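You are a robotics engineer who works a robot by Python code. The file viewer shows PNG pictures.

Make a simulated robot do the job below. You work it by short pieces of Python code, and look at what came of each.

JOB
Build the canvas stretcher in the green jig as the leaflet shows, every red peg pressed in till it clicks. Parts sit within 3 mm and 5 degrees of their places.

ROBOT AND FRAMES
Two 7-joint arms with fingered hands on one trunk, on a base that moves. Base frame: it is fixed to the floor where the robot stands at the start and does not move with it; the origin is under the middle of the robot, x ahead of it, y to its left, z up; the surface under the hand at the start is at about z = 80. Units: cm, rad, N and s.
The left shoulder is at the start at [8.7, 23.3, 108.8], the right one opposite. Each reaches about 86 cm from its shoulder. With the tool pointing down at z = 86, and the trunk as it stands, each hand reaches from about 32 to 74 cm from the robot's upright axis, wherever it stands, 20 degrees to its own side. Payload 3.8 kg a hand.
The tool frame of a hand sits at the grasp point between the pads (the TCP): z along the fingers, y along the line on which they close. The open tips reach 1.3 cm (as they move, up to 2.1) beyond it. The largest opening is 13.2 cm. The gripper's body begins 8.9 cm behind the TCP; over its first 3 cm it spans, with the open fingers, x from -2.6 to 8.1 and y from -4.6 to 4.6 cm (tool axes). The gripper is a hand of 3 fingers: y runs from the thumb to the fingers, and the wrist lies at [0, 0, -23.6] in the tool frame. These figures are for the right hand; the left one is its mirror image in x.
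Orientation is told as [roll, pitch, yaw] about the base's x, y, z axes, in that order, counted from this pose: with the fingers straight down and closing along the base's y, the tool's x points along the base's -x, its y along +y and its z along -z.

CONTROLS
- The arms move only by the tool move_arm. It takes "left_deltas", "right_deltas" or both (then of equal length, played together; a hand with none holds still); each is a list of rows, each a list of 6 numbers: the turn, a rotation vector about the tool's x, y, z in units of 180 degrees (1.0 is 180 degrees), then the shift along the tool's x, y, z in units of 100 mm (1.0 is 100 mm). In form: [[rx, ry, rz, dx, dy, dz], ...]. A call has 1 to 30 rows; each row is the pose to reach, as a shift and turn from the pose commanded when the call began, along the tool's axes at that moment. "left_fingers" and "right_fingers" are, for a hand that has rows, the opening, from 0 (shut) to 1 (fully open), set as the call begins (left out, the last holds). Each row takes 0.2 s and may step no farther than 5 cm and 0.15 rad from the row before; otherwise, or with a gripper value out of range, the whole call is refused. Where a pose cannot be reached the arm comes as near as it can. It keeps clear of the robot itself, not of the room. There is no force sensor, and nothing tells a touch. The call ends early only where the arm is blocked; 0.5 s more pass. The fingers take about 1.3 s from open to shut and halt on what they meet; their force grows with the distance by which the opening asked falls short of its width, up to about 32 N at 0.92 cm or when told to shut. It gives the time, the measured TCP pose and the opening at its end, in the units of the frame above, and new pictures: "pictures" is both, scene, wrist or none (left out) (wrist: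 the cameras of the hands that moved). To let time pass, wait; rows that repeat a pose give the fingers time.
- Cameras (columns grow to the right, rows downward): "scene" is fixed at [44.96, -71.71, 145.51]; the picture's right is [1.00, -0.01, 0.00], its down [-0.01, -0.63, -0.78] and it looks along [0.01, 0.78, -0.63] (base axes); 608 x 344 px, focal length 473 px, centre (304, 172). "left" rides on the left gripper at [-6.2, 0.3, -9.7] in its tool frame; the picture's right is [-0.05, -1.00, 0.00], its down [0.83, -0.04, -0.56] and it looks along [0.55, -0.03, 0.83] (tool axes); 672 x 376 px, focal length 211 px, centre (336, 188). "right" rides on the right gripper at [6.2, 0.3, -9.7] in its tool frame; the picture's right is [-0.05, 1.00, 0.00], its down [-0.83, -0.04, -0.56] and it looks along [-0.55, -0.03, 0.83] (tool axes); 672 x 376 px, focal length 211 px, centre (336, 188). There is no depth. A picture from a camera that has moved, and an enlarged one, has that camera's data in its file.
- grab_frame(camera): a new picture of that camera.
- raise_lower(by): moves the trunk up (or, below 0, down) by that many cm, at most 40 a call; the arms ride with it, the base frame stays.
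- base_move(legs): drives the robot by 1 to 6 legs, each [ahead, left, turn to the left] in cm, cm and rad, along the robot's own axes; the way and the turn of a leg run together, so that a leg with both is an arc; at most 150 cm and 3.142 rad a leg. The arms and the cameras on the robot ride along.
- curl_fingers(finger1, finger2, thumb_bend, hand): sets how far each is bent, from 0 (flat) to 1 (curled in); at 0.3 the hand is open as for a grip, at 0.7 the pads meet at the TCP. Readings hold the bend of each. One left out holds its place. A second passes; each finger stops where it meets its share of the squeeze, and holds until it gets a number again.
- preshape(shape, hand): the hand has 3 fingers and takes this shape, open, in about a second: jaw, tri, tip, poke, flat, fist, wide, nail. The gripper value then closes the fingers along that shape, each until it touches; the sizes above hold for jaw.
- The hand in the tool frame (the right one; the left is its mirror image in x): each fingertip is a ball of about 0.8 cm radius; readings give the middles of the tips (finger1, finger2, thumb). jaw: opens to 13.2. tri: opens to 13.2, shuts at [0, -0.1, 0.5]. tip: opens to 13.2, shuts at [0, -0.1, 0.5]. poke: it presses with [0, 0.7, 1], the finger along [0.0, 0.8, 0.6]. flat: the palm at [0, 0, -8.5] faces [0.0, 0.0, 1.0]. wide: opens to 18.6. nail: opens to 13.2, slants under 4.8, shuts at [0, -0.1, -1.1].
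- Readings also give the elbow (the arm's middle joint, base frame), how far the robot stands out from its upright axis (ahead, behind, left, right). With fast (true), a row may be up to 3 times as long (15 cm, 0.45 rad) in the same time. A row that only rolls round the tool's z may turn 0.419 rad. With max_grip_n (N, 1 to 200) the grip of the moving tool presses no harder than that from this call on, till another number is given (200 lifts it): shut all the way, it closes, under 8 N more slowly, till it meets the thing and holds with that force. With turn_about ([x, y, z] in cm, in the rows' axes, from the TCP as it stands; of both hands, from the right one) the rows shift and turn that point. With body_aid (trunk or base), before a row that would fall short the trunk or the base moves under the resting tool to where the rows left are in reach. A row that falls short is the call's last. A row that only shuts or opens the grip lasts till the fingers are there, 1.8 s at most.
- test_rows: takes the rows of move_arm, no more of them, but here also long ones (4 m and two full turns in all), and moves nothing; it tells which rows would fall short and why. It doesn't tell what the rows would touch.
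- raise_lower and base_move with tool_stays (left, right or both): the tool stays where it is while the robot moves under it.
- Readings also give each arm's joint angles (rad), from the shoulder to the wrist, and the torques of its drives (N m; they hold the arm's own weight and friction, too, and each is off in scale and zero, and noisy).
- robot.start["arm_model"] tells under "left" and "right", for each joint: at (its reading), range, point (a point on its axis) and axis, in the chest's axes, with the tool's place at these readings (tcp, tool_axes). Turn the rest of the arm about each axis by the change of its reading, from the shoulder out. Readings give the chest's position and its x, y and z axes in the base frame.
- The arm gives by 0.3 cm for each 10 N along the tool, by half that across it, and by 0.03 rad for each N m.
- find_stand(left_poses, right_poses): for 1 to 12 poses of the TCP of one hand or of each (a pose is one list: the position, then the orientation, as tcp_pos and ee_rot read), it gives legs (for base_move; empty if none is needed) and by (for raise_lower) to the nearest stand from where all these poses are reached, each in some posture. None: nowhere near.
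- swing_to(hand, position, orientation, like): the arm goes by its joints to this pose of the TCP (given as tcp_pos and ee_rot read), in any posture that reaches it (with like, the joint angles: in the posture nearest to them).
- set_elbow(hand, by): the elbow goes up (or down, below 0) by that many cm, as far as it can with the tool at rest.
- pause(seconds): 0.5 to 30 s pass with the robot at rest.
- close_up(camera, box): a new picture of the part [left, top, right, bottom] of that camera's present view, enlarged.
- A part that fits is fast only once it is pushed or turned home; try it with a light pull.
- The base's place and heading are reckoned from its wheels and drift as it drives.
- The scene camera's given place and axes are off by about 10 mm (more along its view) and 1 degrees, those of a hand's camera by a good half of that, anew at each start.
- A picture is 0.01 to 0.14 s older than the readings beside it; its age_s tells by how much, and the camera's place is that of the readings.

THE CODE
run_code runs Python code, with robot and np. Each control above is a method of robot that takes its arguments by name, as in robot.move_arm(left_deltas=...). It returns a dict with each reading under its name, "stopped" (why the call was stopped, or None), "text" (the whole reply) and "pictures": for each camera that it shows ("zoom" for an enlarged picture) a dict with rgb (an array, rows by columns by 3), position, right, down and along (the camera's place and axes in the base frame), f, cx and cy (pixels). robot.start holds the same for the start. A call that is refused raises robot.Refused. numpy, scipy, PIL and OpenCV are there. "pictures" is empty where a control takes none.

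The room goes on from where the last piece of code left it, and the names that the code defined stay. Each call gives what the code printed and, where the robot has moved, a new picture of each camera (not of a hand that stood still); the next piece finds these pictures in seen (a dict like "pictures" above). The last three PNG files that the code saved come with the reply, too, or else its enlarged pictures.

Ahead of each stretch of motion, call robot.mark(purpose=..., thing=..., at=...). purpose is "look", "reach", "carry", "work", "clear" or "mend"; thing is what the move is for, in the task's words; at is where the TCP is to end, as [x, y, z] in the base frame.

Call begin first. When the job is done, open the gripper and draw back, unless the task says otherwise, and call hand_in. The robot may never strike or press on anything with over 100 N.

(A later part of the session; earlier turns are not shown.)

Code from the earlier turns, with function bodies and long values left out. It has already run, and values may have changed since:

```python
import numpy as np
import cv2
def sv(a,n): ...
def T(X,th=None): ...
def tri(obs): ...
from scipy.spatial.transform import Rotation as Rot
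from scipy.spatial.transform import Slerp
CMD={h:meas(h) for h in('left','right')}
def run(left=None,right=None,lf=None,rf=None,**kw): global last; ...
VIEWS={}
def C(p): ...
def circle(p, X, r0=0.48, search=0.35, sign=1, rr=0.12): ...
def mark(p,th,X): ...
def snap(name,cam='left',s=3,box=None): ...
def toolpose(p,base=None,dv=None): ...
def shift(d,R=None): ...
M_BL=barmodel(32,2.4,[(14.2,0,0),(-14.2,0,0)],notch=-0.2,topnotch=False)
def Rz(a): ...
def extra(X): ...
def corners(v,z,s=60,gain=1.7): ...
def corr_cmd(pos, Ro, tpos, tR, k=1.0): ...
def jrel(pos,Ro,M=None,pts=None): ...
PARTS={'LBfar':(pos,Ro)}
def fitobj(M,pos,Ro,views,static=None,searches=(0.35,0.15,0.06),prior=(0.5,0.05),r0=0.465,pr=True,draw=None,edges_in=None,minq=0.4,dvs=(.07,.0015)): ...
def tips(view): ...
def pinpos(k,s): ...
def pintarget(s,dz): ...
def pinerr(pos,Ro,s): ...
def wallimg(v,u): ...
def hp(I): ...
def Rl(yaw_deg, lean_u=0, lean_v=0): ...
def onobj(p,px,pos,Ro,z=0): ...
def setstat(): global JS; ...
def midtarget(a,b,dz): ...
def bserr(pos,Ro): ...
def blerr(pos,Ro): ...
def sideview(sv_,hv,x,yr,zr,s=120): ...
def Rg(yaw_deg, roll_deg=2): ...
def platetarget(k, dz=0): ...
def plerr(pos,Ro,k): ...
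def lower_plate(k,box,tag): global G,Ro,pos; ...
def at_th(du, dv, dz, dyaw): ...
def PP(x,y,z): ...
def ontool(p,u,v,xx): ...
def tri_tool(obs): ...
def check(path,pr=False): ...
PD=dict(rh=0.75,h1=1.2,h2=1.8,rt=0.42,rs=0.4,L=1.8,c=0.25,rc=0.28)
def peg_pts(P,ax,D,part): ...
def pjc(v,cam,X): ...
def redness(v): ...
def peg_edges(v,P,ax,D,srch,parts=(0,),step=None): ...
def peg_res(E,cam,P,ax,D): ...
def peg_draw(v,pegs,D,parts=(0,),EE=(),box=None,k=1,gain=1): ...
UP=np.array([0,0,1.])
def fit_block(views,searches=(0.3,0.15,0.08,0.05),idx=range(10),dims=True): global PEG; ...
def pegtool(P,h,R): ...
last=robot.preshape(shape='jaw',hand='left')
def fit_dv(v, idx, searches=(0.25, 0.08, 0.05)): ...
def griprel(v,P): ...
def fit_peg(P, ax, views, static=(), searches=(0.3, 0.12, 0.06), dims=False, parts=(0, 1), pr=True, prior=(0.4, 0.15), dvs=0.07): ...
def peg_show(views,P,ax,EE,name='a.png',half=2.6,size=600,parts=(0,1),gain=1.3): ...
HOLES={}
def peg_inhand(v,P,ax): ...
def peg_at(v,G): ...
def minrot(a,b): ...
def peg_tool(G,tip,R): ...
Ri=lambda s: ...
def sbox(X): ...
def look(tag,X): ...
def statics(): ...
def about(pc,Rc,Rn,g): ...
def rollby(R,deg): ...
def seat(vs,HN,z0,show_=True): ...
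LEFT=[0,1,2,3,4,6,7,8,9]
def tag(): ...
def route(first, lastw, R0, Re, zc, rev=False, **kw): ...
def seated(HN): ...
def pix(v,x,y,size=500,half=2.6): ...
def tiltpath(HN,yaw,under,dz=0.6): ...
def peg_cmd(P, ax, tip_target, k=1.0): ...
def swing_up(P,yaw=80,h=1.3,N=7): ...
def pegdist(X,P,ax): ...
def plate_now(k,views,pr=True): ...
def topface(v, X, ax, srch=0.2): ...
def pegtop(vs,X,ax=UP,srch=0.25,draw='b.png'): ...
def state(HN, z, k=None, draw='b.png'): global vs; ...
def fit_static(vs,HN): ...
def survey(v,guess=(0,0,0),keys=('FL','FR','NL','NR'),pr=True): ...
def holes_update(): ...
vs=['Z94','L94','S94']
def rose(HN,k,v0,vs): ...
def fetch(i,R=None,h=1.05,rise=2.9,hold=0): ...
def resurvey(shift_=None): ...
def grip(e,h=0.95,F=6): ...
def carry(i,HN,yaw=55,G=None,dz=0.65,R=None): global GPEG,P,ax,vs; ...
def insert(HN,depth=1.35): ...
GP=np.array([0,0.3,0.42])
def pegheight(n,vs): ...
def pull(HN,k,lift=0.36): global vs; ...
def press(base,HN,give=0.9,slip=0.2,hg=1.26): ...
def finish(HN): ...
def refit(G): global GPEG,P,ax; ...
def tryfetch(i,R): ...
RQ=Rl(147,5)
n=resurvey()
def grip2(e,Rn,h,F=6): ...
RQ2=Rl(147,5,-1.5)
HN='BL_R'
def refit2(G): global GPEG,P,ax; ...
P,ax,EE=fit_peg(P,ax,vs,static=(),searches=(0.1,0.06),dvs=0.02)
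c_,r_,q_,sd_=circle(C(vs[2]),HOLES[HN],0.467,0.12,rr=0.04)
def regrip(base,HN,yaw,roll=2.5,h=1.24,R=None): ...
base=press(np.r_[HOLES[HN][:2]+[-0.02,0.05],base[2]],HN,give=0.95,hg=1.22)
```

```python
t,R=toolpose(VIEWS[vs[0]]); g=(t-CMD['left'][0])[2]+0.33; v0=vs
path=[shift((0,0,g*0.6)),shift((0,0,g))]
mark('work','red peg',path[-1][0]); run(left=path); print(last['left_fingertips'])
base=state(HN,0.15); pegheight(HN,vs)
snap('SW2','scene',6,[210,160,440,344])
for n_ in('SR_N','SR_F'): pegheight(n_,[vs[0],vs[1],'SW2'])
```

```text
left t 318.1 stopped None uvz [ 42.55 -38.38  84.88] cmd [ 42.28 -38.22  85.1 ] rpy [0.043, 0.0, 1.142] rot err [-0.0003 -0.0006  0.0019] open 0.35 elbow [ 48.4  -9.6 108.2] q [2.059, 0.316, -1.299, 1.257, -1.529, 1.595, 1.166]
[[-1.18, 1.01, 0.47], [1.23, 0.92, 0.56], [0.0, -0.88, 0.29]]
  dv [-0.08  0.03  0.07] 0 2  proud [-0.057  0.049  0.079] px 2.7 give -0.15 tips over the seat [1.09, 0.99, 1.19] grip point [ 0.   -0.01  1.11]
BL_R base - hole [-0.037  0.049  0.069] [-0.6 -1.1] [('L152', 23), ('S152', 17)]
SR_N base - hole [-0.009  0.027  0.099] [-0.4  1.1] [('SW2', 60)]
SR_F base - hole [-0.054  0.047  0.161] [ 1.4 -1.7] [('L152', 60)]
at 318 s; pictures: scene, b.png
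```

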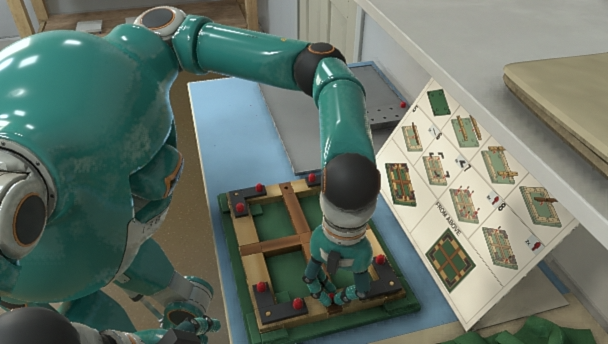

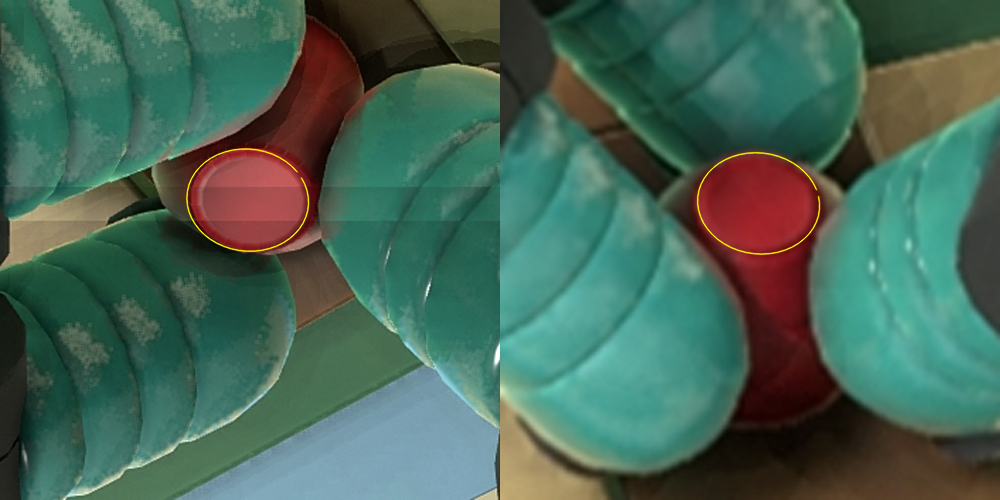

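```python
print(M_BL); print(PD)
v=vs[0]; print(VIEWS[v]['rgb'].shape,VIEWS[vs[2]]['rgb'].shape)
a=VIEWS[vs[0]]['rgb']; b=VIEWS[vs[2]]['rgb']
sv(a,'a.png'); sv(cv2.resize(b,None,fx=1.6,fy=1.6,interpolation=cv2.INTER_CUBIC),'b.png')
```

```text
{'holes': array([[ 14.2,   0. ,   0. ],
       [-14.2,   0. ,   0. ]]), 'edges': array([[[  0. ,   1.2,   0. ],
        [ 15.8,   1.2,   0. ]],

       [[  0. ,  -1.2,   0. ],
        [ 15.8,  -1.2,   0. ]],

       [[ 16. ,  -1. ,   0. ],
        [ 16. ,   1. ,   0. ]],

       [[ -0. ,   1.2,   0. ],
        [-15.8,   1.2,   0. ]],

       [[ -0. ,  -1.2,   0. ],
        [-15.8,  -1.2,   0. ]],

       [[-16. ,  -1. ,   0. ],
        [-16. ,   1. ,   0. ]]])}
{'rh': 0.6787616135759076, 'h1': 0.8872646633328949, 'h2': 1.3170665229224479, 'rt': 0.43624333327366255, 'rs': 0.38921619396586693, 'L': 1.5523813206898713, 'c': 0.12832812930102433, 'rc': 0.28438312242122366}
(600, 672, 3) (600, 582, 3)
at 318 s; pictures: a.png, b.png
```

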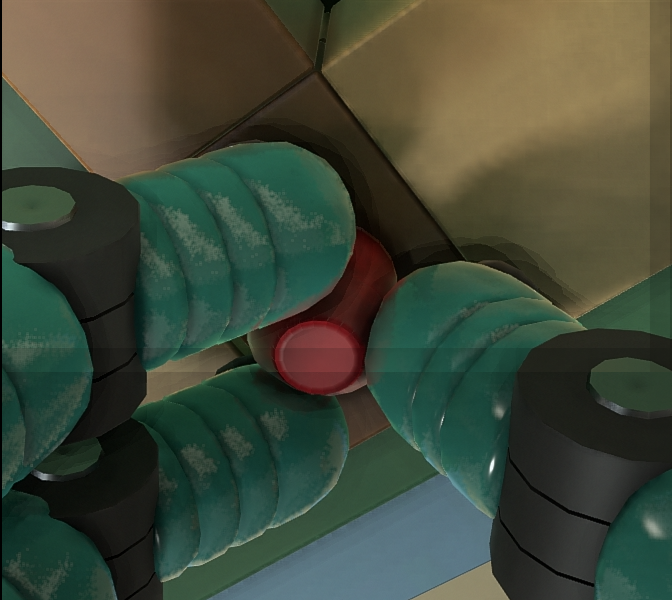

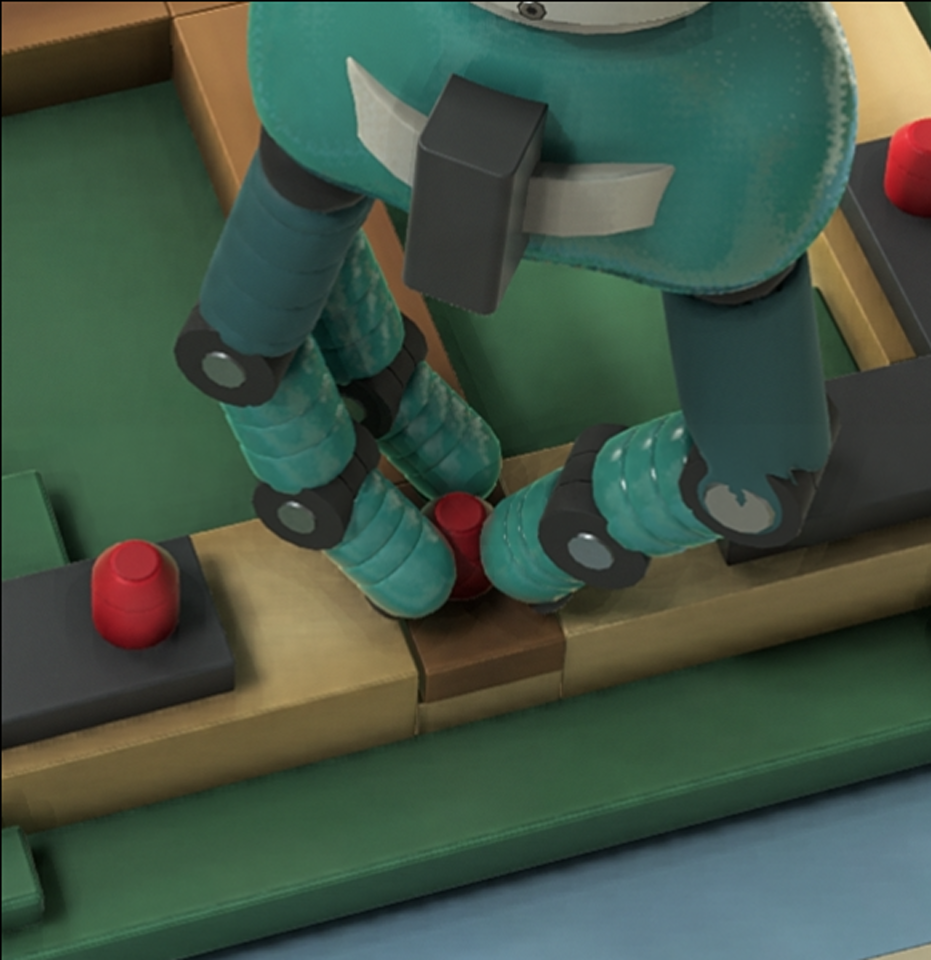

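```python
X,e=tri([(C(vs[0]),318.0,71.0),(C(n),751.5,782.5)]); print(T(X).round(3),e)
a=VIEWS[vs[0]]['rgb'][31:111,278:358]; b=VIEWS[n]['rgb'][762:802,732:772]
f=lambda x:np.clip(cv2.resize(x,(480,480),interpolation=cv2.INTER_CUBIC)*1.6,0,255).astype(np.uint8)
sv(np.hstack([f(a),f(b)]),'a.png')
p_,R_=PARTS['BL']
for w in (v0,vs):
    keep={k:VIEWS[k]['dv'].copy() for k in w[:2]}
    pp,RR=fitobj(M_BL,p_,R_,[w[1],n],searches=(0.12,0.06),prior=((0.05,0.05,0.3),(0.01,0.01,0.005)),dvs=(.07,.0015))
    print((pp+RR@(R_.T@(HOLES[HN]-p_))-HOLES[HN]).round(3)); dvn=VIEWS[w[1]]['dv'].copy(); VIEWS[w[0]]['dv']=dvn
    X,err=pegtop(w,HOLES[HN]+[-0.05,0.03,0.06+1.385],srch=0.12,draw=None); print('peg',(X-[0,0,1.385]-HOLES[HN]).round(3),err)
    for k in keep: VIEWS[k]['dv']=keep[k]
```

```text
[ 43.395 -36.304  83.428] [array([-1.1,  0.1]), array([0.4, 0.1])]
fit pos [ 42.043 -23.875  83.387] rpy [-0.0068 -0.001   1.585 ] sd [0.012 0.037 0.045 0.001 0.008 0.   ]
  holes [('SJ147', 14.2, 0.0, 0.2), ('SJ147', -14.2, 0.0, 0.5)] edges [('L151', 30, 0.54), ('SJ147', 112, 0.15)] static 0 [] dv [ 0.058  0.015  0.068 -0.     0.    -0.001]
[ 0.018  0.044 -0.067]
peg [-0.017 -0.018  0.08 ] 8.8
fit pos [ 42.05  -23.856  83.364] rpy [-0.0082 -0.0013  1.5851] sd [0.012 0.036 0.043 0.001 0.008 0.   ]
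  holes [('SJ147', 14.2, 0.0, 0.3), ('SJ147', -14.2, 0.0, 0.5)] edges [('L152', 36, 0.24), ('SJ147', 114, 0.16)] static 0 [] dv [ 0.012  0.003  0.101  0.     0.    -0.   ]
[ 0.025  0.063 -0.095]
peg [-0.024  0.007  0.084] 7.6
at 318 s; pictures: a.png
```

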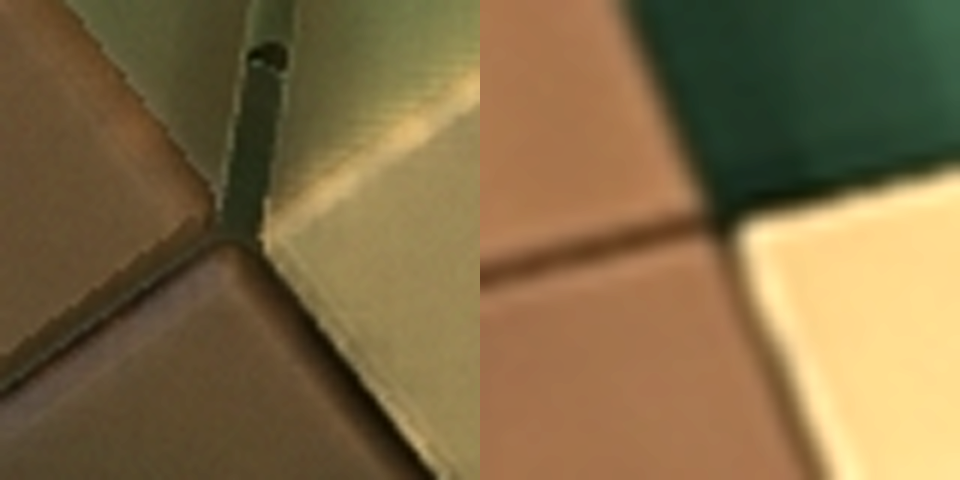

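```python
vb=vs
up=0.22; dn=1.36
path=[shift((-0.04,0.04,up))]*3+[shift((-0.04,0.04,up-dn*s)) for s in(0.15,0.45,0.75,1)]
mark('work','red peg',path[-1][0]); run(left=path,lf=0,max_grip_n=8); print(last['left_fingertips'],np.round(last['left_joint torques'],1))
base=state(HN,0.05); pegheight(HN,vs)
f=lambda w:np.clip(cv2.resize(VIEWS[w[2]]['rgb'][290:400,240:340],None,fx=4.4,fy=4.4,interpolation=cv2.INTER_CUBIC)*1.5,0,255).astype(np.uint8)
im=np.hstack([f(w) for w in(v0,vb,vs)])
for y in(78,375): im[y,::4]=(255,255,0)
sv(im,'a.png')
```

```text
left t 319.8 stopped None uvz [ 42.41 -38.35  84.69] cmd [ 42.24 -38.18  83.96] rpy [0.038, 0.003, 1.143] rot err [-0.0051 -0.0039  0.0029] open 0.4 elbow [ 48.2  -9.5 108. ] q [2.054, 0.316, -1.3, 1.257, -1.536, 1.587, 1.168]
[[-1.1, 0.92, 0.51], [1.23, 0.92, 0.56], [0.04, -0.89, 0.26]] [ 8.   0.6  0.8 -0.4  0.4  0.2 -0. ]
  dv [0.09 0.04 0.09] 0 2  proud [-0.066  0.045  0.064] px 3.9 give 0.81 tips over the seat [0.86, 0.81, 1.04] grip point [ 0.03 -0.03  0.93]
BL_R base - hole [-0.03   0.047  0.059] [-0.9 -1.4] [('L153', 22), ('S153', 15)]
at 320 s; pictures: scene, b.png, a.png
```

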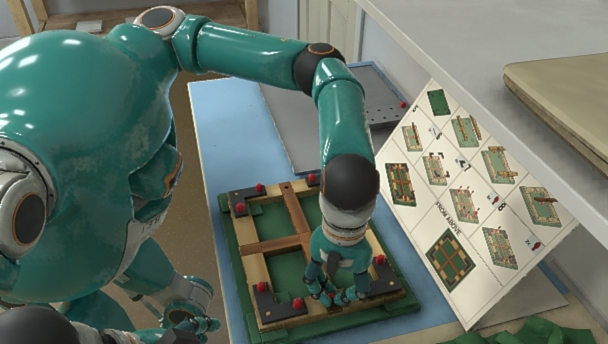

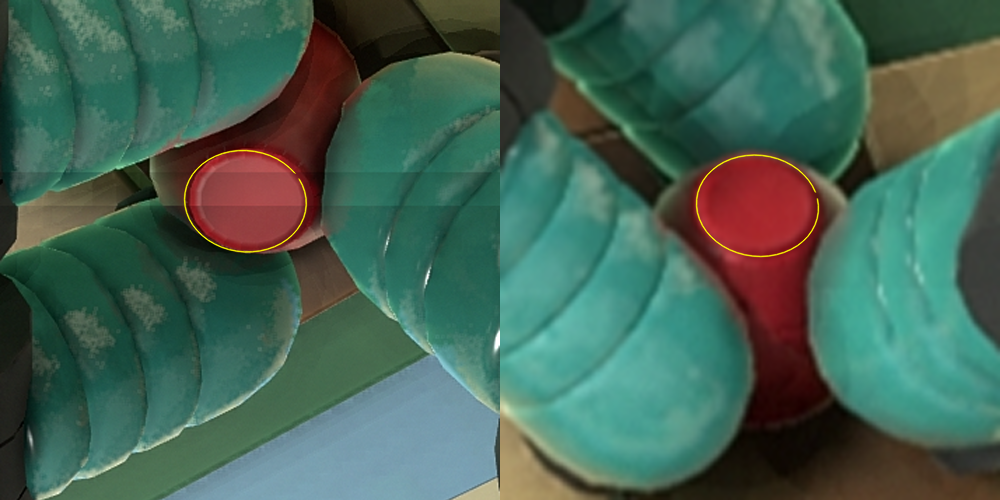

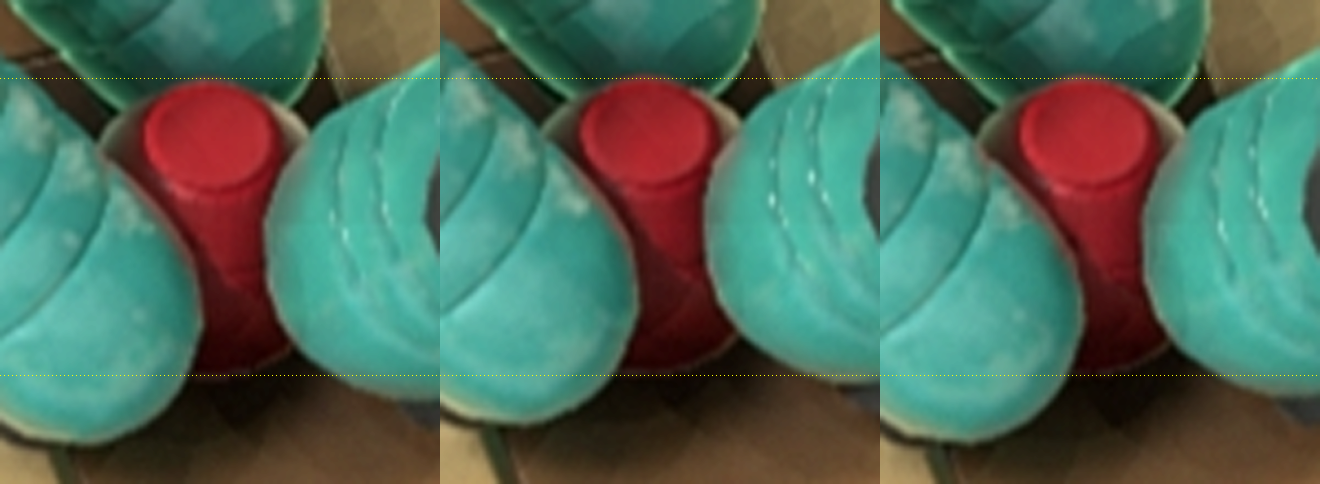

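```python
snap('SW3','scene',6,[210,160,440,344]); CP=CMD['left']
t,R=toolpose(VIEWS[vs[0]]); g=(t-CMD['left'][0])[2]+0.62; v0=vs
path=[shift((0,0,g*0.5)),shift((0,0,g*0.8)),shift((0,0,g))]
mark('work','red peg',path[-1][0]); run(left=path); print(last['left_fingertips'],np.round(last['left_joint torques'],1))
base=state(HN,0.25)
snap('SW4','scene',6,[210,160,440,344])
a,b=[VIEWS[k]['rgb'][600:1104,200:1300] for k in('SW3','SW4')]
sv(np.vstack([a,b]),'a.png')
```

```text
left t 320.8 stopped None uvz [ 42.48 -38.3   85.12] cmd [ 42.24 -38.18  85.4 ] rpy [0.045, -0.001, 1.144] rot err [0.0015 0.0008 0.0039] open 0.21 elbow [ 48.5  -9.6 108.3] q [2.063, 0.319, -1.297, 1.26, -1.525, 1.599, 1.169]
[[-1.21, 0.78, 0.42], [1.21, 0.84, 0.52], [0.04, -0.89, 0.26]] [16.   3.8  6.7 -0.4  0.6  0.5  0. ]
  dv [-0.02  0.03  0.07] 0 2  proud [-0.083  0.085  0.076] px 4.0 give -0.2 tips over the seat [1.37, 1.27, 1.45] grip point [-0.02  0.05  1.35]
at 321 s; pictures: scene, left, b.png, a.png
```

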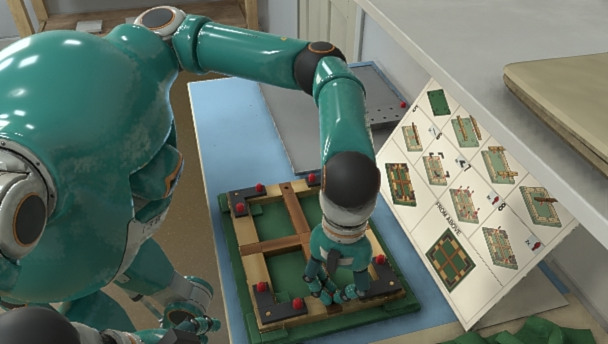

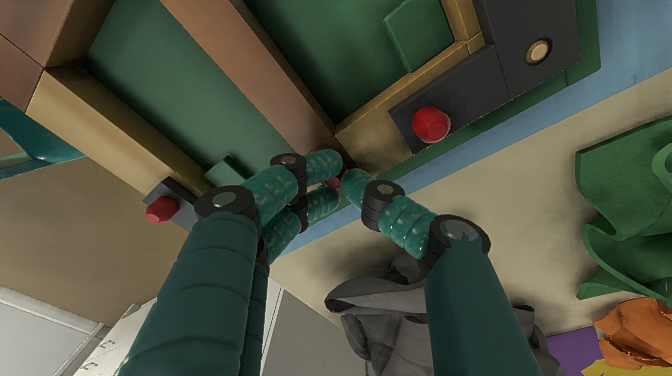

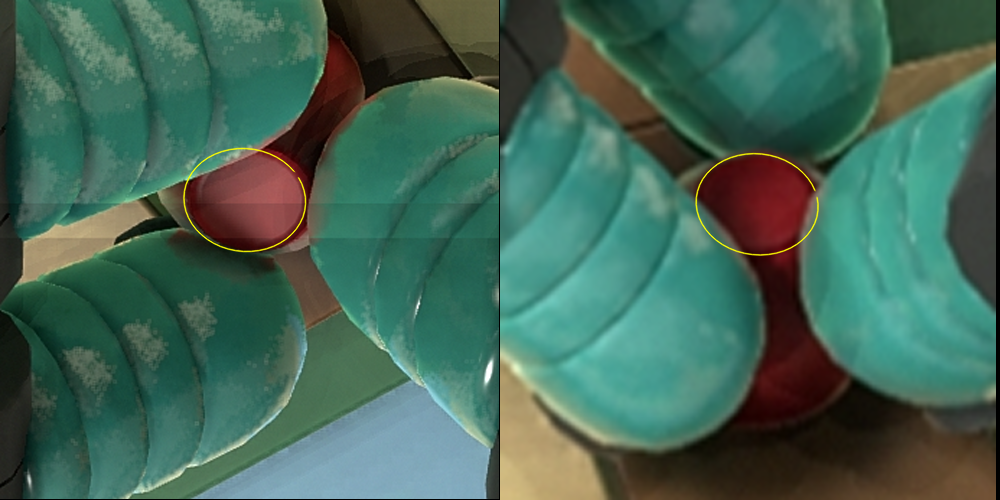

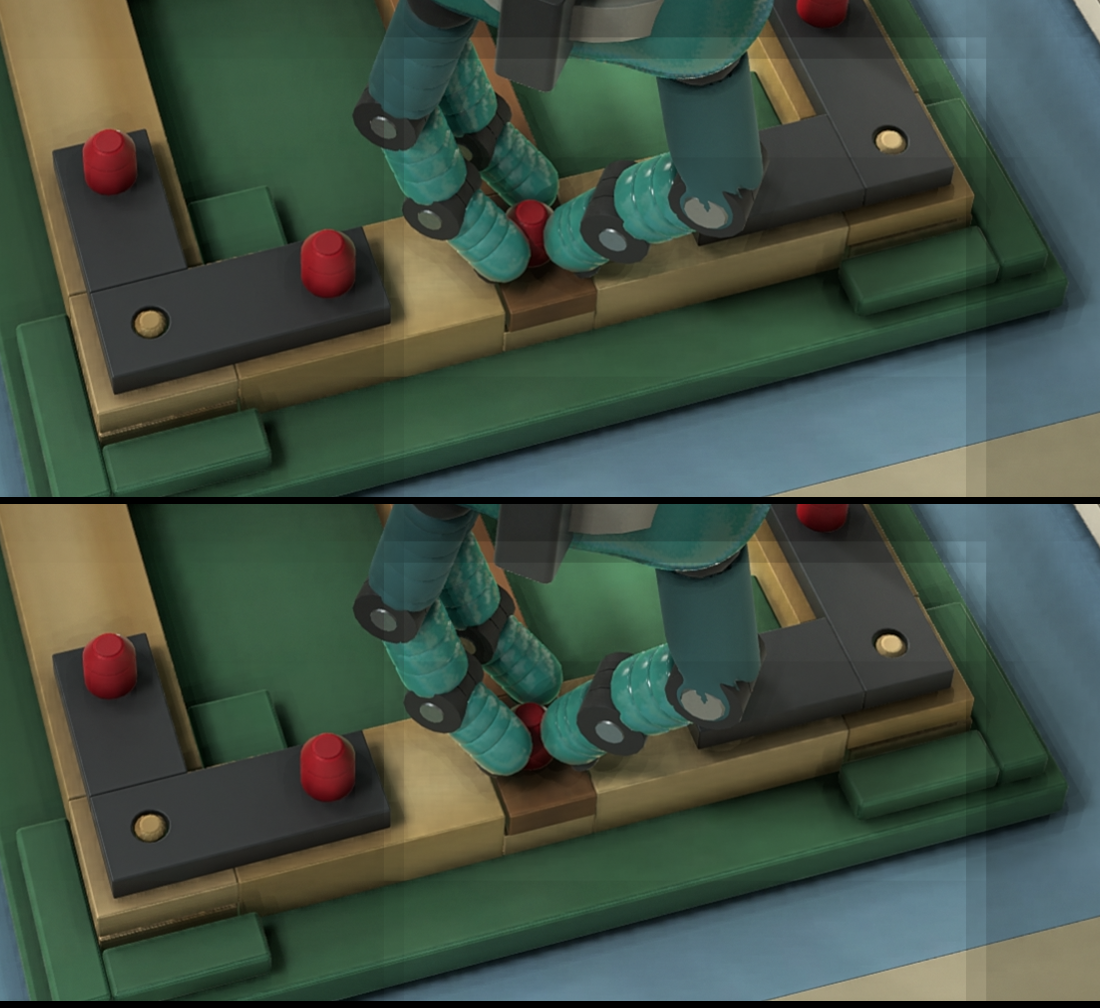

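```python
vc=vs
dn=1.35
path=[shift((0,0,-dn*s)) for s in(0.15,0.45,0.75,1)]
mark('work','red peg',path[-1][0]); run(left=path,lf=0,max_grip_n=8); print(last['left_fingertips'],np.round(last['left_joint torques'],1))
base=state(HN,0.05); pegheight(HN,vs)
f=lambda w:np.clip(cv2.resize(VIEWS[w[2]]['rgb'][290:400,240:340],None,fx=4.4,fy=4.4,interpolation=cv2.INTER_CUBIC)*1.7,0,255).astype(np.uint8)
im=np.hstack([f(w) for w in(v0,vc,vs)])
for y in(78,375): im[y,::4]=(255,255,0)
sv(im,'a.png')
```

```text
left t 321.8 stopped None uvz [ 42.5  -38.25  84.92] cmd [ 42.24 -38.18  84.05] rpy [0.038, 0.003, 1.143] rot err [-0.0051 -0.0039  0.0029] open 0.41 elbow [ 48.4  -9.5 108.3] q [2.058, 0.318, -1.297, 1.26, -1.531, 1.59, 1.169]
[[-1.2, 0.67, 0.36], [1.17, 0.7, 0.41], [0.04, -0.89, 0.26]] [ 6.1  0.  -0.6 -0.4  0.2 -0.2 -0. ]
  dv [-0.05 -0.05  0.16] 0 2  proud [-0.079  0.03   0.082] px 2.6 give 1.03 tips over the seat [1.3, 1.26, 1.34] grip point [-0.04  0.03  1.23]
BL_R base - hole [-0.045  0.048  0.054] [-0.6 -0.4] [('L155', 15), ('S155', 15)]
at 322 s; pictures: scene, b.png, a.png
```

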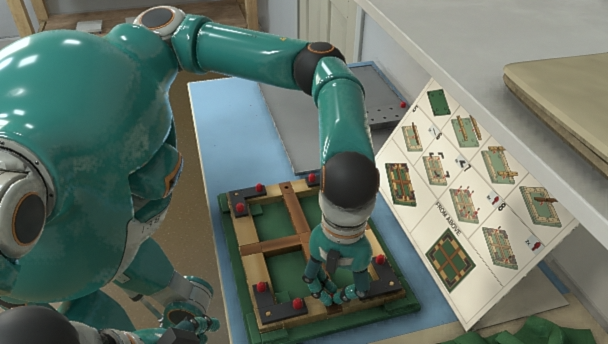

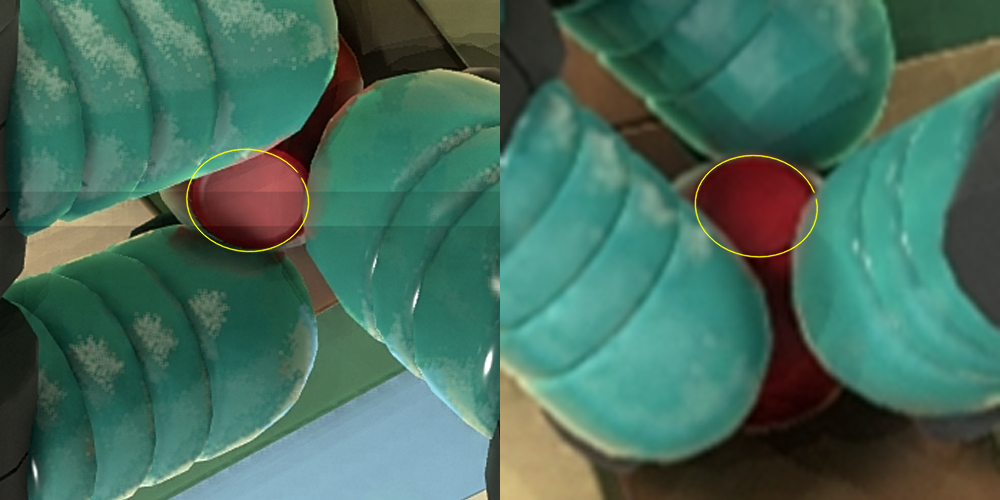

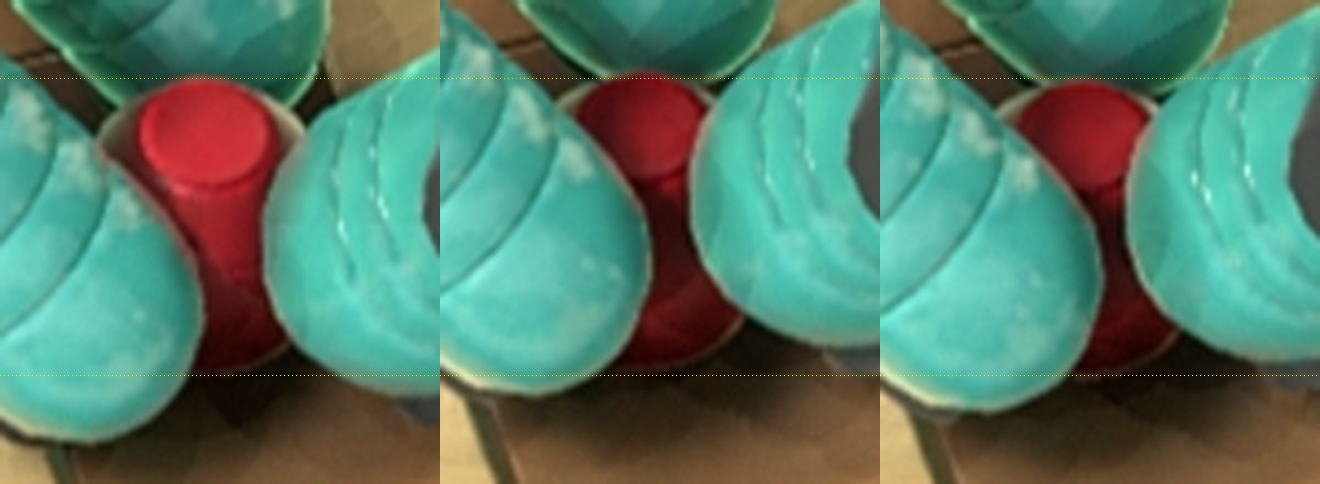

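```python
finish(HN)
R=RQ; i=9
p0,R0=CMD['left']
path=[shift((0,0,0.7)),shift((0,0,1.2))]
mark('clear','red peg',path[-1][0]); run(left=path)
vd=look(tag(),HOLES[HN]+[0,0,1.0])
EG=fetch(9,R=RQ2,h=1.1,hold=0,rise=3.2); n=resurvey()
im=np.hstack([f(w) for w in(vb,vc,vd)])
for y in(78,375): im[y,::4]=(255,255,0)
sv(im,'b.png')
```

```text
left t 322.5 stopped None uvz [ 42.5  -38.29  85.17] cmd [ 42.24 -38.18  85.25] rpy [0.044, 0.001, 1.14] rot err [-0.0008  0.0008 -0.0001] open 0.28 elbow [ 48.6  -9.5 108.3] q [2.063, 0.318, -1.297, 1.257, -1.524, 1.597, 1.166]
check 20 {'shelf': 3.4, 'bracket': 1.5, 'leaflet': 3.0, 'wall': 0.9, 'joint': 0.37, 'err': 0} end elbow [ 50.2  28.7 110.7] [ 1.64  1.55 -1.25  1.27 -1.43  1.37  1.57]
Traceback (most recent call last):
  File "code201", line 7, in <module>
    EG=fetch(9,R=RQ2,h=1.1,hold=0,rise=3.2); n=resurvey()
  File "code146", line 7, in fetch
    path=route([p0+[0,0,rise]],[pe+[0,0,3.0],pe],R0,R,88.6,v=4.6,acc=1.1,blend=1.7)
  File "code118", line 15, in route
    w=check(path); assert w['leaflet']>=2 and w['wall']>0.6 and w['shelf']>2 and w['bracket']>1.5 and w['err']<0.15 and len(path)<=28
                          ^^^^^^^^^^^^^^^^^^^^^^^^^^^^^^^^^^^^^^^^^^^^^^^^^^^^^^^^^^^^^^^^^^^^^^^^^^^^^^^^^^^^^^^^^^^^^^^^^^^^^^^^^^^
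AssertionError
at 323 s; pictures: scene, 3947_zoom.png, 3948_zoom.png, 3949_zoom.png
```

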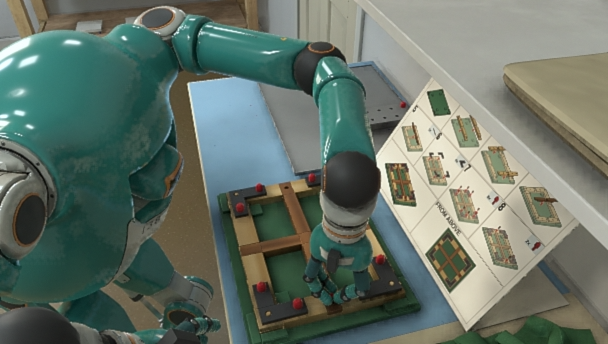

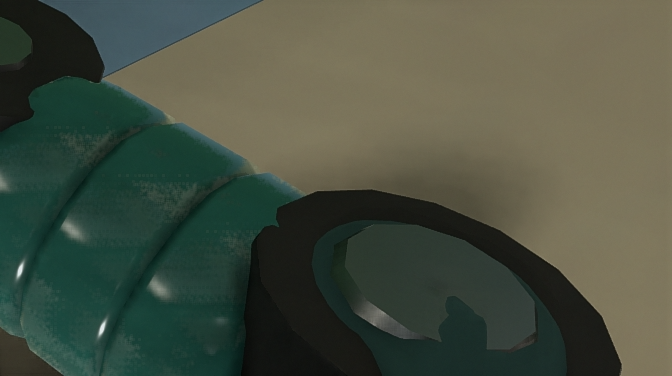

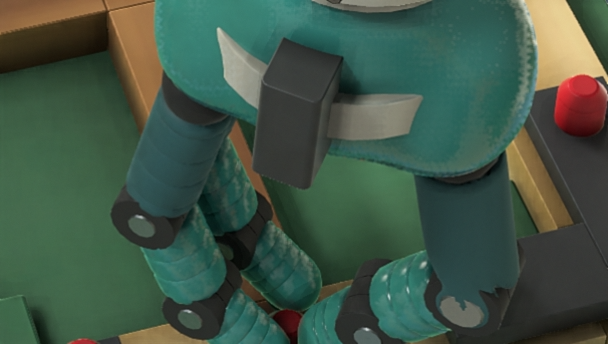

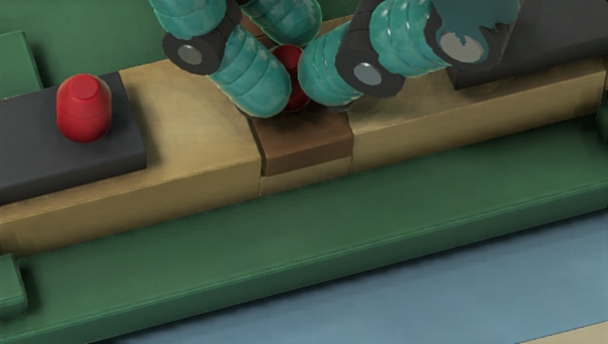

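```python
RQ3=Rl(150,5,0)
EG=fetch(9,R=RQ3,h=1.1,hold=1,rise=3.2); n=resurvey()
im=np.hstack([f(w) for w in(vb,vc,vd)])
for y in(78,375): im[y,::4]=(255,255,0)
sv(im,'b.png')
```

```text
check 20 {'shelf': 3.4, 'bracket': 1.8, 'leaflet': 3.1, 'wall': 1.1, 'joint': 0.37, 'err': 0} end elbow [ 50.4  28.4 110.8] [ 1.65  1.54 -1.26  1.27 -1.45  1.39  1.64]
left t 327.7 stopped None uvz [78.93 14.36 84.28] cmd [78.71 14.4  84.34] rpy [-0.047, 0.072, 2.865] rot err [ 0.0041  0.0025 -0.0011] open 2.06 elbow [ 50.5  28.2 111. ] q [1.672, 1.534, -1.285, 1.26, -1.45, 1.384, 1.639]
dv [-0.078 -0.07   0.031] [(9, 60)]
grip point - peg base [ 0.12 -0.08  1.07] tips [[-1.7, -0.84, 0.85], [0.38, -2.04, 0.98], [1.21, 1.84, 1.23]] radial [1.89, 2.08, 2.2]
moved [('FL', [0.0, 0.0], 0.001), ('FR', [-0.04, 0.04], -0.002), ('NL', [-0.0, 0.0], -0.0), ('NR', [-0.01, 0.01], 0.002), ('BL', [-0.0, 0.01], -0.0)]
pegs (a flush one reads z 0.065) [('F_L', [-0.01, 0.0, 0.07]), ('SL_F', [-0.02, 0.0, 0.04]), ('F_R', [-0.01, 0.01, 0.03]), ('SR_F', [-0.01, 0.0, 0.06]), ('N_L', [-0.01, -0.0, 0.12]), ('SL_N', [0.0, -0.0, 0.03]), ('N_R', [0.03, -0.01, 0.13]), ('SR_N', [-0.02, 0.0, 0.13]), ('BL_R', [-0.07, 0.02, 0.11])]
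at 328 s; pictures: scene, left, c.png, a.png, b.png
```

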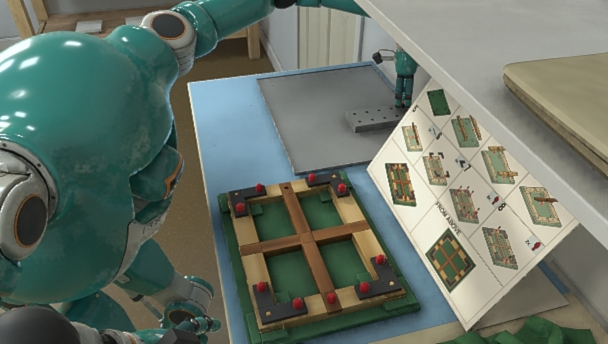

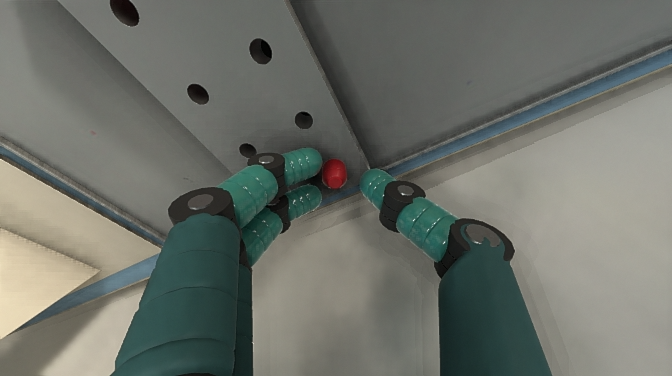

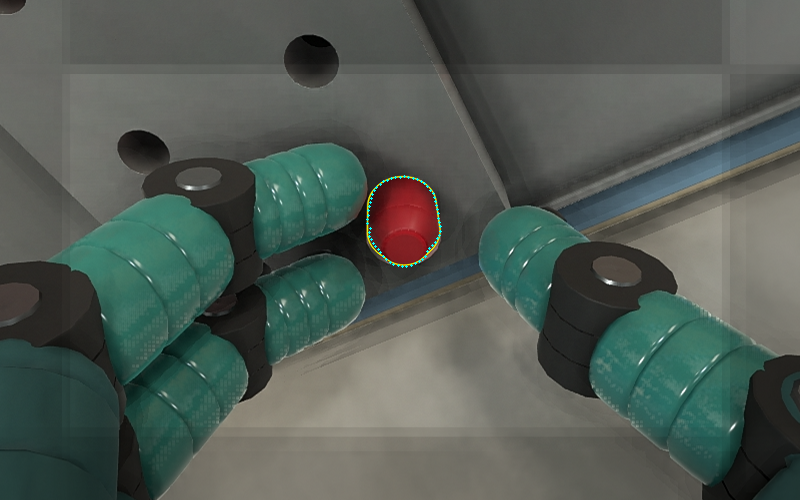

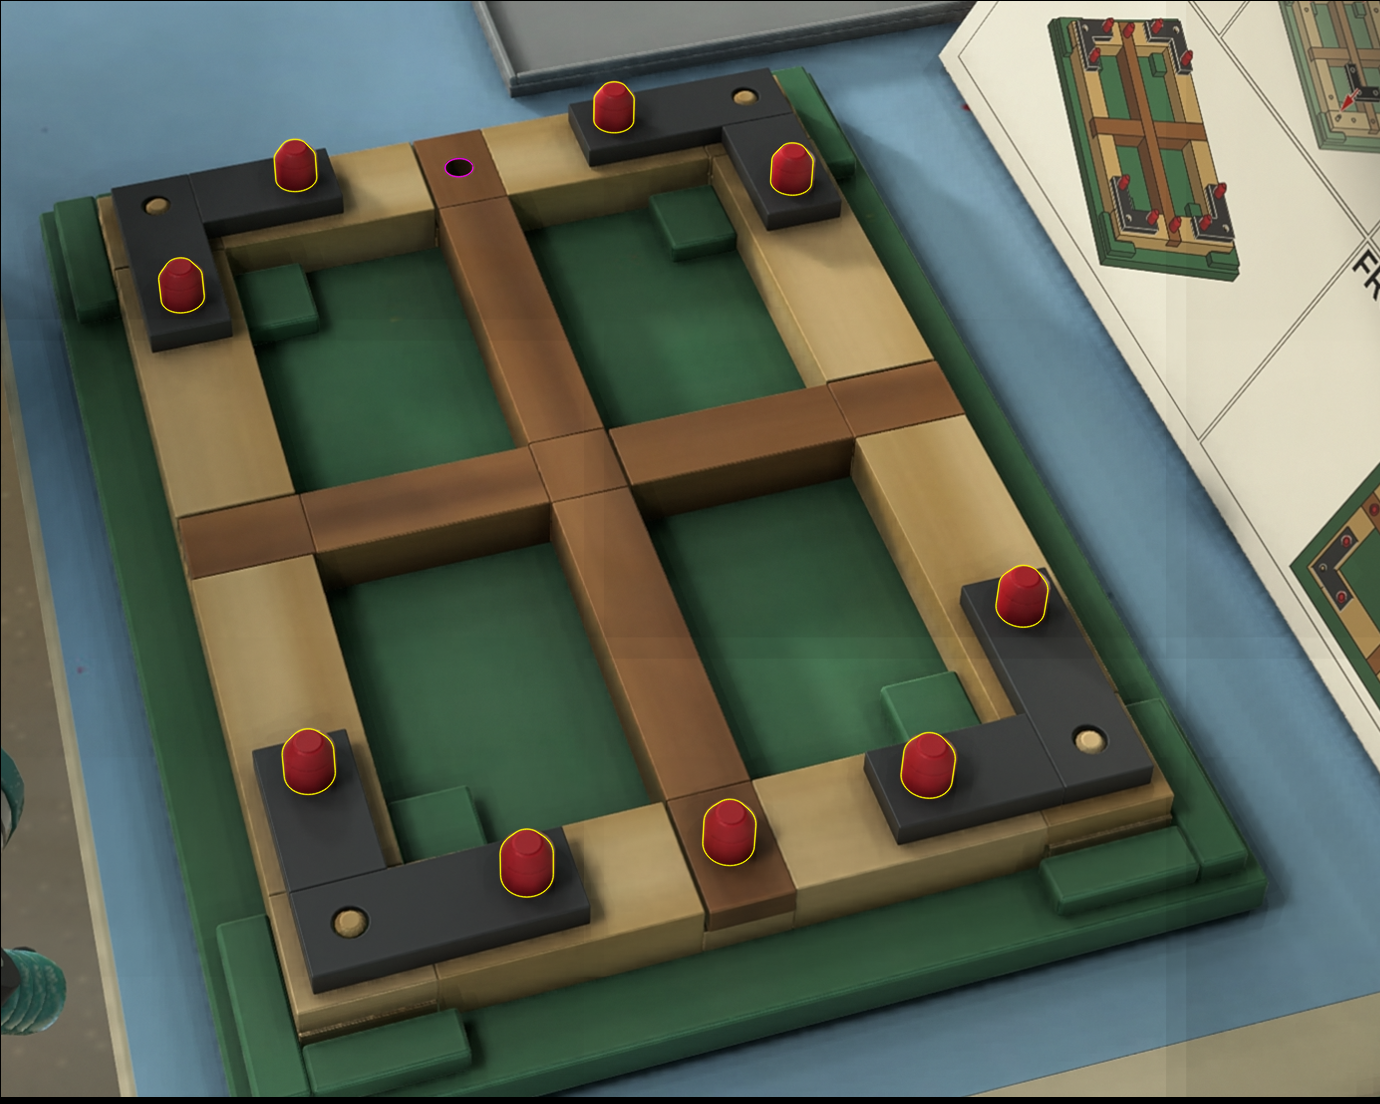

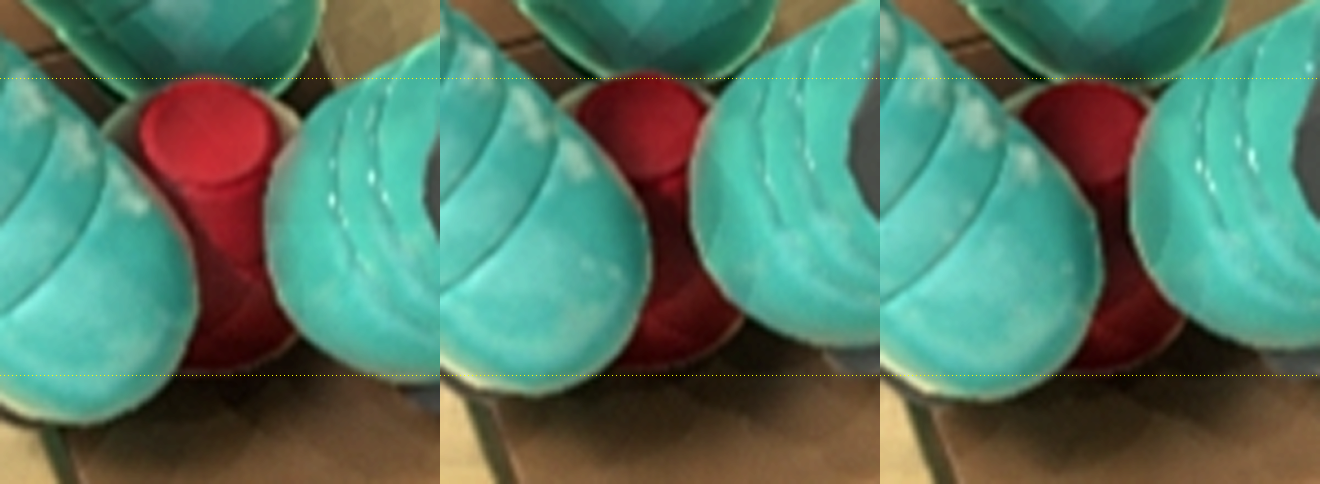

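```python
RQ4=Rl(150,5,-1.0)
grip2(EG,RQ4,1.0)
a=RQ4.T@UP+[0.04,0.0,0]; a/=np.linalg.norm(a); GQ=(GP-1.0*a+[-0.02,-0.01,0],a); print(GQ)
HN='BL_L'
pe,Re=peg_tool(GQ,HOLES[HN]+[0,0,0.7],Rg(59,1.5))
p0,R0=CMD['left']; up=np.r_[p0[:2],87.0]
path=route([up],[np.r_[pe[:2],89.4],pe],R0,Re,89.5,rev=True,v=4.4,acc=1.0,blend=1.0)
print([T(x).round(1).tolist() for x,_ in path])
```

```text
check 3 {'shelf': 5.9, 'bracket': 3.7, 'leaflet': 12.0, 'wall': 1.2, 'joint': 0.64, 'err': 0} end elbow [ 50.2  28.7 111. ] [ 1.66  1.55 -1.28  1.27 -1.43  1.36  1.63]
left t 328.8 stopped None uvz [78.66 14.45 84.18] cmd [78.62 14.47 84.27] rpy [-0.031, 0.086, 2.865] rot err [ 0.0018 -0.0023 -0.0016] open 0.42 elbow [ 50.2  28.6 111.2] q [1.662, 1.546, -1.278, 1.269, -1.433, 1.368, 1.632]
[[-1.25, 1.23, 0.45], [1.26, 1.2, 0.58], [0.04, -1.06, 0.37]]
(array([-0.14367602,  0.31836265,  1.41191724]), array([ 0.12367602, -0.02836265, -0.99191724]))
check 17 {'shelf': 2.9, 'bracket': 1.7, 'leaflet': 4.9, 'wall': 1.2, 'joint': 0.07, 'err': 0} end elbow [ 53.9  20.9 111.2] [ 1.84  1.3  -1.17  2.45 -1.47  1.41  1.5 ]
[[78.6, 14.5, 85.2], [78.3, 14.3, 86.9], [76.5, 13.0, 87.3], [73.8, 11.3, 87.6], [70.9, 9.3, 88.0], [67.9, 7.3, 88.4], [64.9, 5.3, 88.8], [61.9, 3.4, 89.1], [58.9, 1.4, 89.5], [55.9, -0.6, 89.5], [52.9, -2.6, 89.5], [49.9, -4.6, 89.4], [47.0, -6.6, 89.4], [44.4, -8.3, 89.4], [42.5, -9.5, 89.3], [42.1, -9.8, 88.0], [42.1, -9.8, 87.1]]
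at 329 s; pictures: scene, left
```

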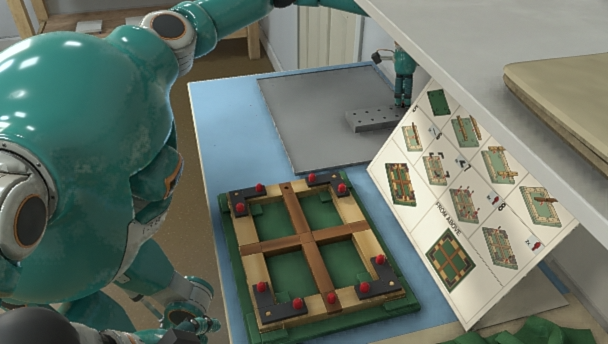

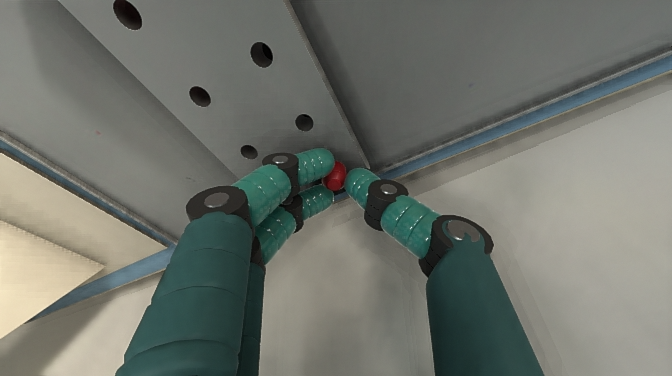

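```python
path=[path[0],(np.r_[p0[:2],86.65],R0),(path[1][0]*0.62+path[2][0]*0.38+[0,0,0.15],Slerp([0,1],Rot.from_matrix([R0,path[2][1]]))(0.4).as_matrix())]+path[2:]
print([T(x).round(1).tolist() for x,_ in path[:5]])
w=check(path)
Rx=Re@Rot.from_rotvec([0,-0.09,0]).as_matrix()
for RR_ in(Re,Rx,Re@Rot.from_rotvec([0,0.09,0]).as_matrix(),Rg(59,2.5)): check(path+[(pe-[0,0,1],RR_),(pe-[0,0,2],RR_)])
assert w['bracket']>1.3 and w['wall']>0.8
mark('carry','red peg',pe); run(left=path); print(last['left_fingertips']); LEFT.remove(9)
vs=look(tag(),HOLES[HN]+[0,0,1.5]); fit_static(vs,None)
P,ax,EE=fit_peg(*peg_at(vs[0],GQ),vs,static=(),searches=(0.3,0.2,0.1,0.06),dvs=0.03); peg_show([vs[0],vs[2]],P,ax,EE,size=500)
GPEG=peg_inhand(vs[0],P,ax); print(np.round(GPEG,3).tolist(),'tip - hole',(P-PD['L']*ax-HOLES[HN]).round(3))
```

```text
[[78.6, 14.5, 85.2], [78.6, 14.5, 86.6], [77.6, 13.8, 87.2], [76.5, 13.0, 87.3], [73.8, 11.3, 87.6]]
check 18 {'shelf': 2.9, 'bracket': 1.7, 'leaflet': 4.9, 'wall': 1.2, 'joint': 0.07, 'err': 0} end elbow [ 53.9  20.9 111.2] [ 1.84  1.3  -1.17  2.45 -1.47  1.41  1.5 ]
check 20 {'shelf': 2.9, 'bracket': 1.7, 'leaflet': 4.9, 'wall': 1.2, 'joint': 0.06, 'err': 0} end elbow [ 54.1  20.8 110.1] [ 1.8   1.29 -1.2   2.45 -1.54  1.39  1.51]
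check 20 {'shelf': 2.9, 'bracket': 1.7, 'leaflet': 4.9, 'wall': 1.2, 'joint': 0.07, 'err': 0} end elbow [ 54.8  18.2 110.3] [ 1.85  1.21 -1.23  2.44 -1.54  1.48  1.58]
check 20 {'shelf': 2.9, 'bracket': 1.7, 'leaflet': 4.9, 'wall': 1.2, 'joint': 0.05, 'err': 0} end elbow [ 53.2  23.3 110. ] [ 1.74  1.36 -1.17  2.46 -1.52  1.29  1.43]
check 20 {'shelf': 2.9, 'bracket': 1.7, 'leaflet': 4.9, 'wall': 1.2, 'joint': 0.07, 'err': 0} end elbow [ 55.1  17.  110.2] [ 1.86  1.17 -1.25  2.37 -1.47  1.52  1.54]
left t 332.9 stopped None uvz [42.2  -9.92 86.92] cmd [42.09 -9.82 87.12] rpy [-0.021, 0.124, 1.28] rot err [0.0022 0.0072 0.0027] open 0.0 elbow [ 54.1  20.5 110.9] q [1.813, 1.283, -1.157, 2.435, -1.477, 1.422, 1.501]
[[-1.18, 0.55, 0.58], [1.17, 0.51, 0.55], [0.0, -0.28, 0.28]]
  dv [-0.03 -0.01  0.04] 0 5  peg base [41.9   -9.795 85.537] tip [41.89  -9.789 83.985] tilt deg [ 0.4 -0.2] sd [0.4  0.4  0.4  0.15 0.15] dv [-0.03 -0.01  0.04] []
   [] static []
[[-0.144, 0.318, 1.412], [0.124, -0.028, -0.992]] tip - hole [ 0.053 -0.08   0.545]
at 333 s; pictures: scene, left, a.png
```

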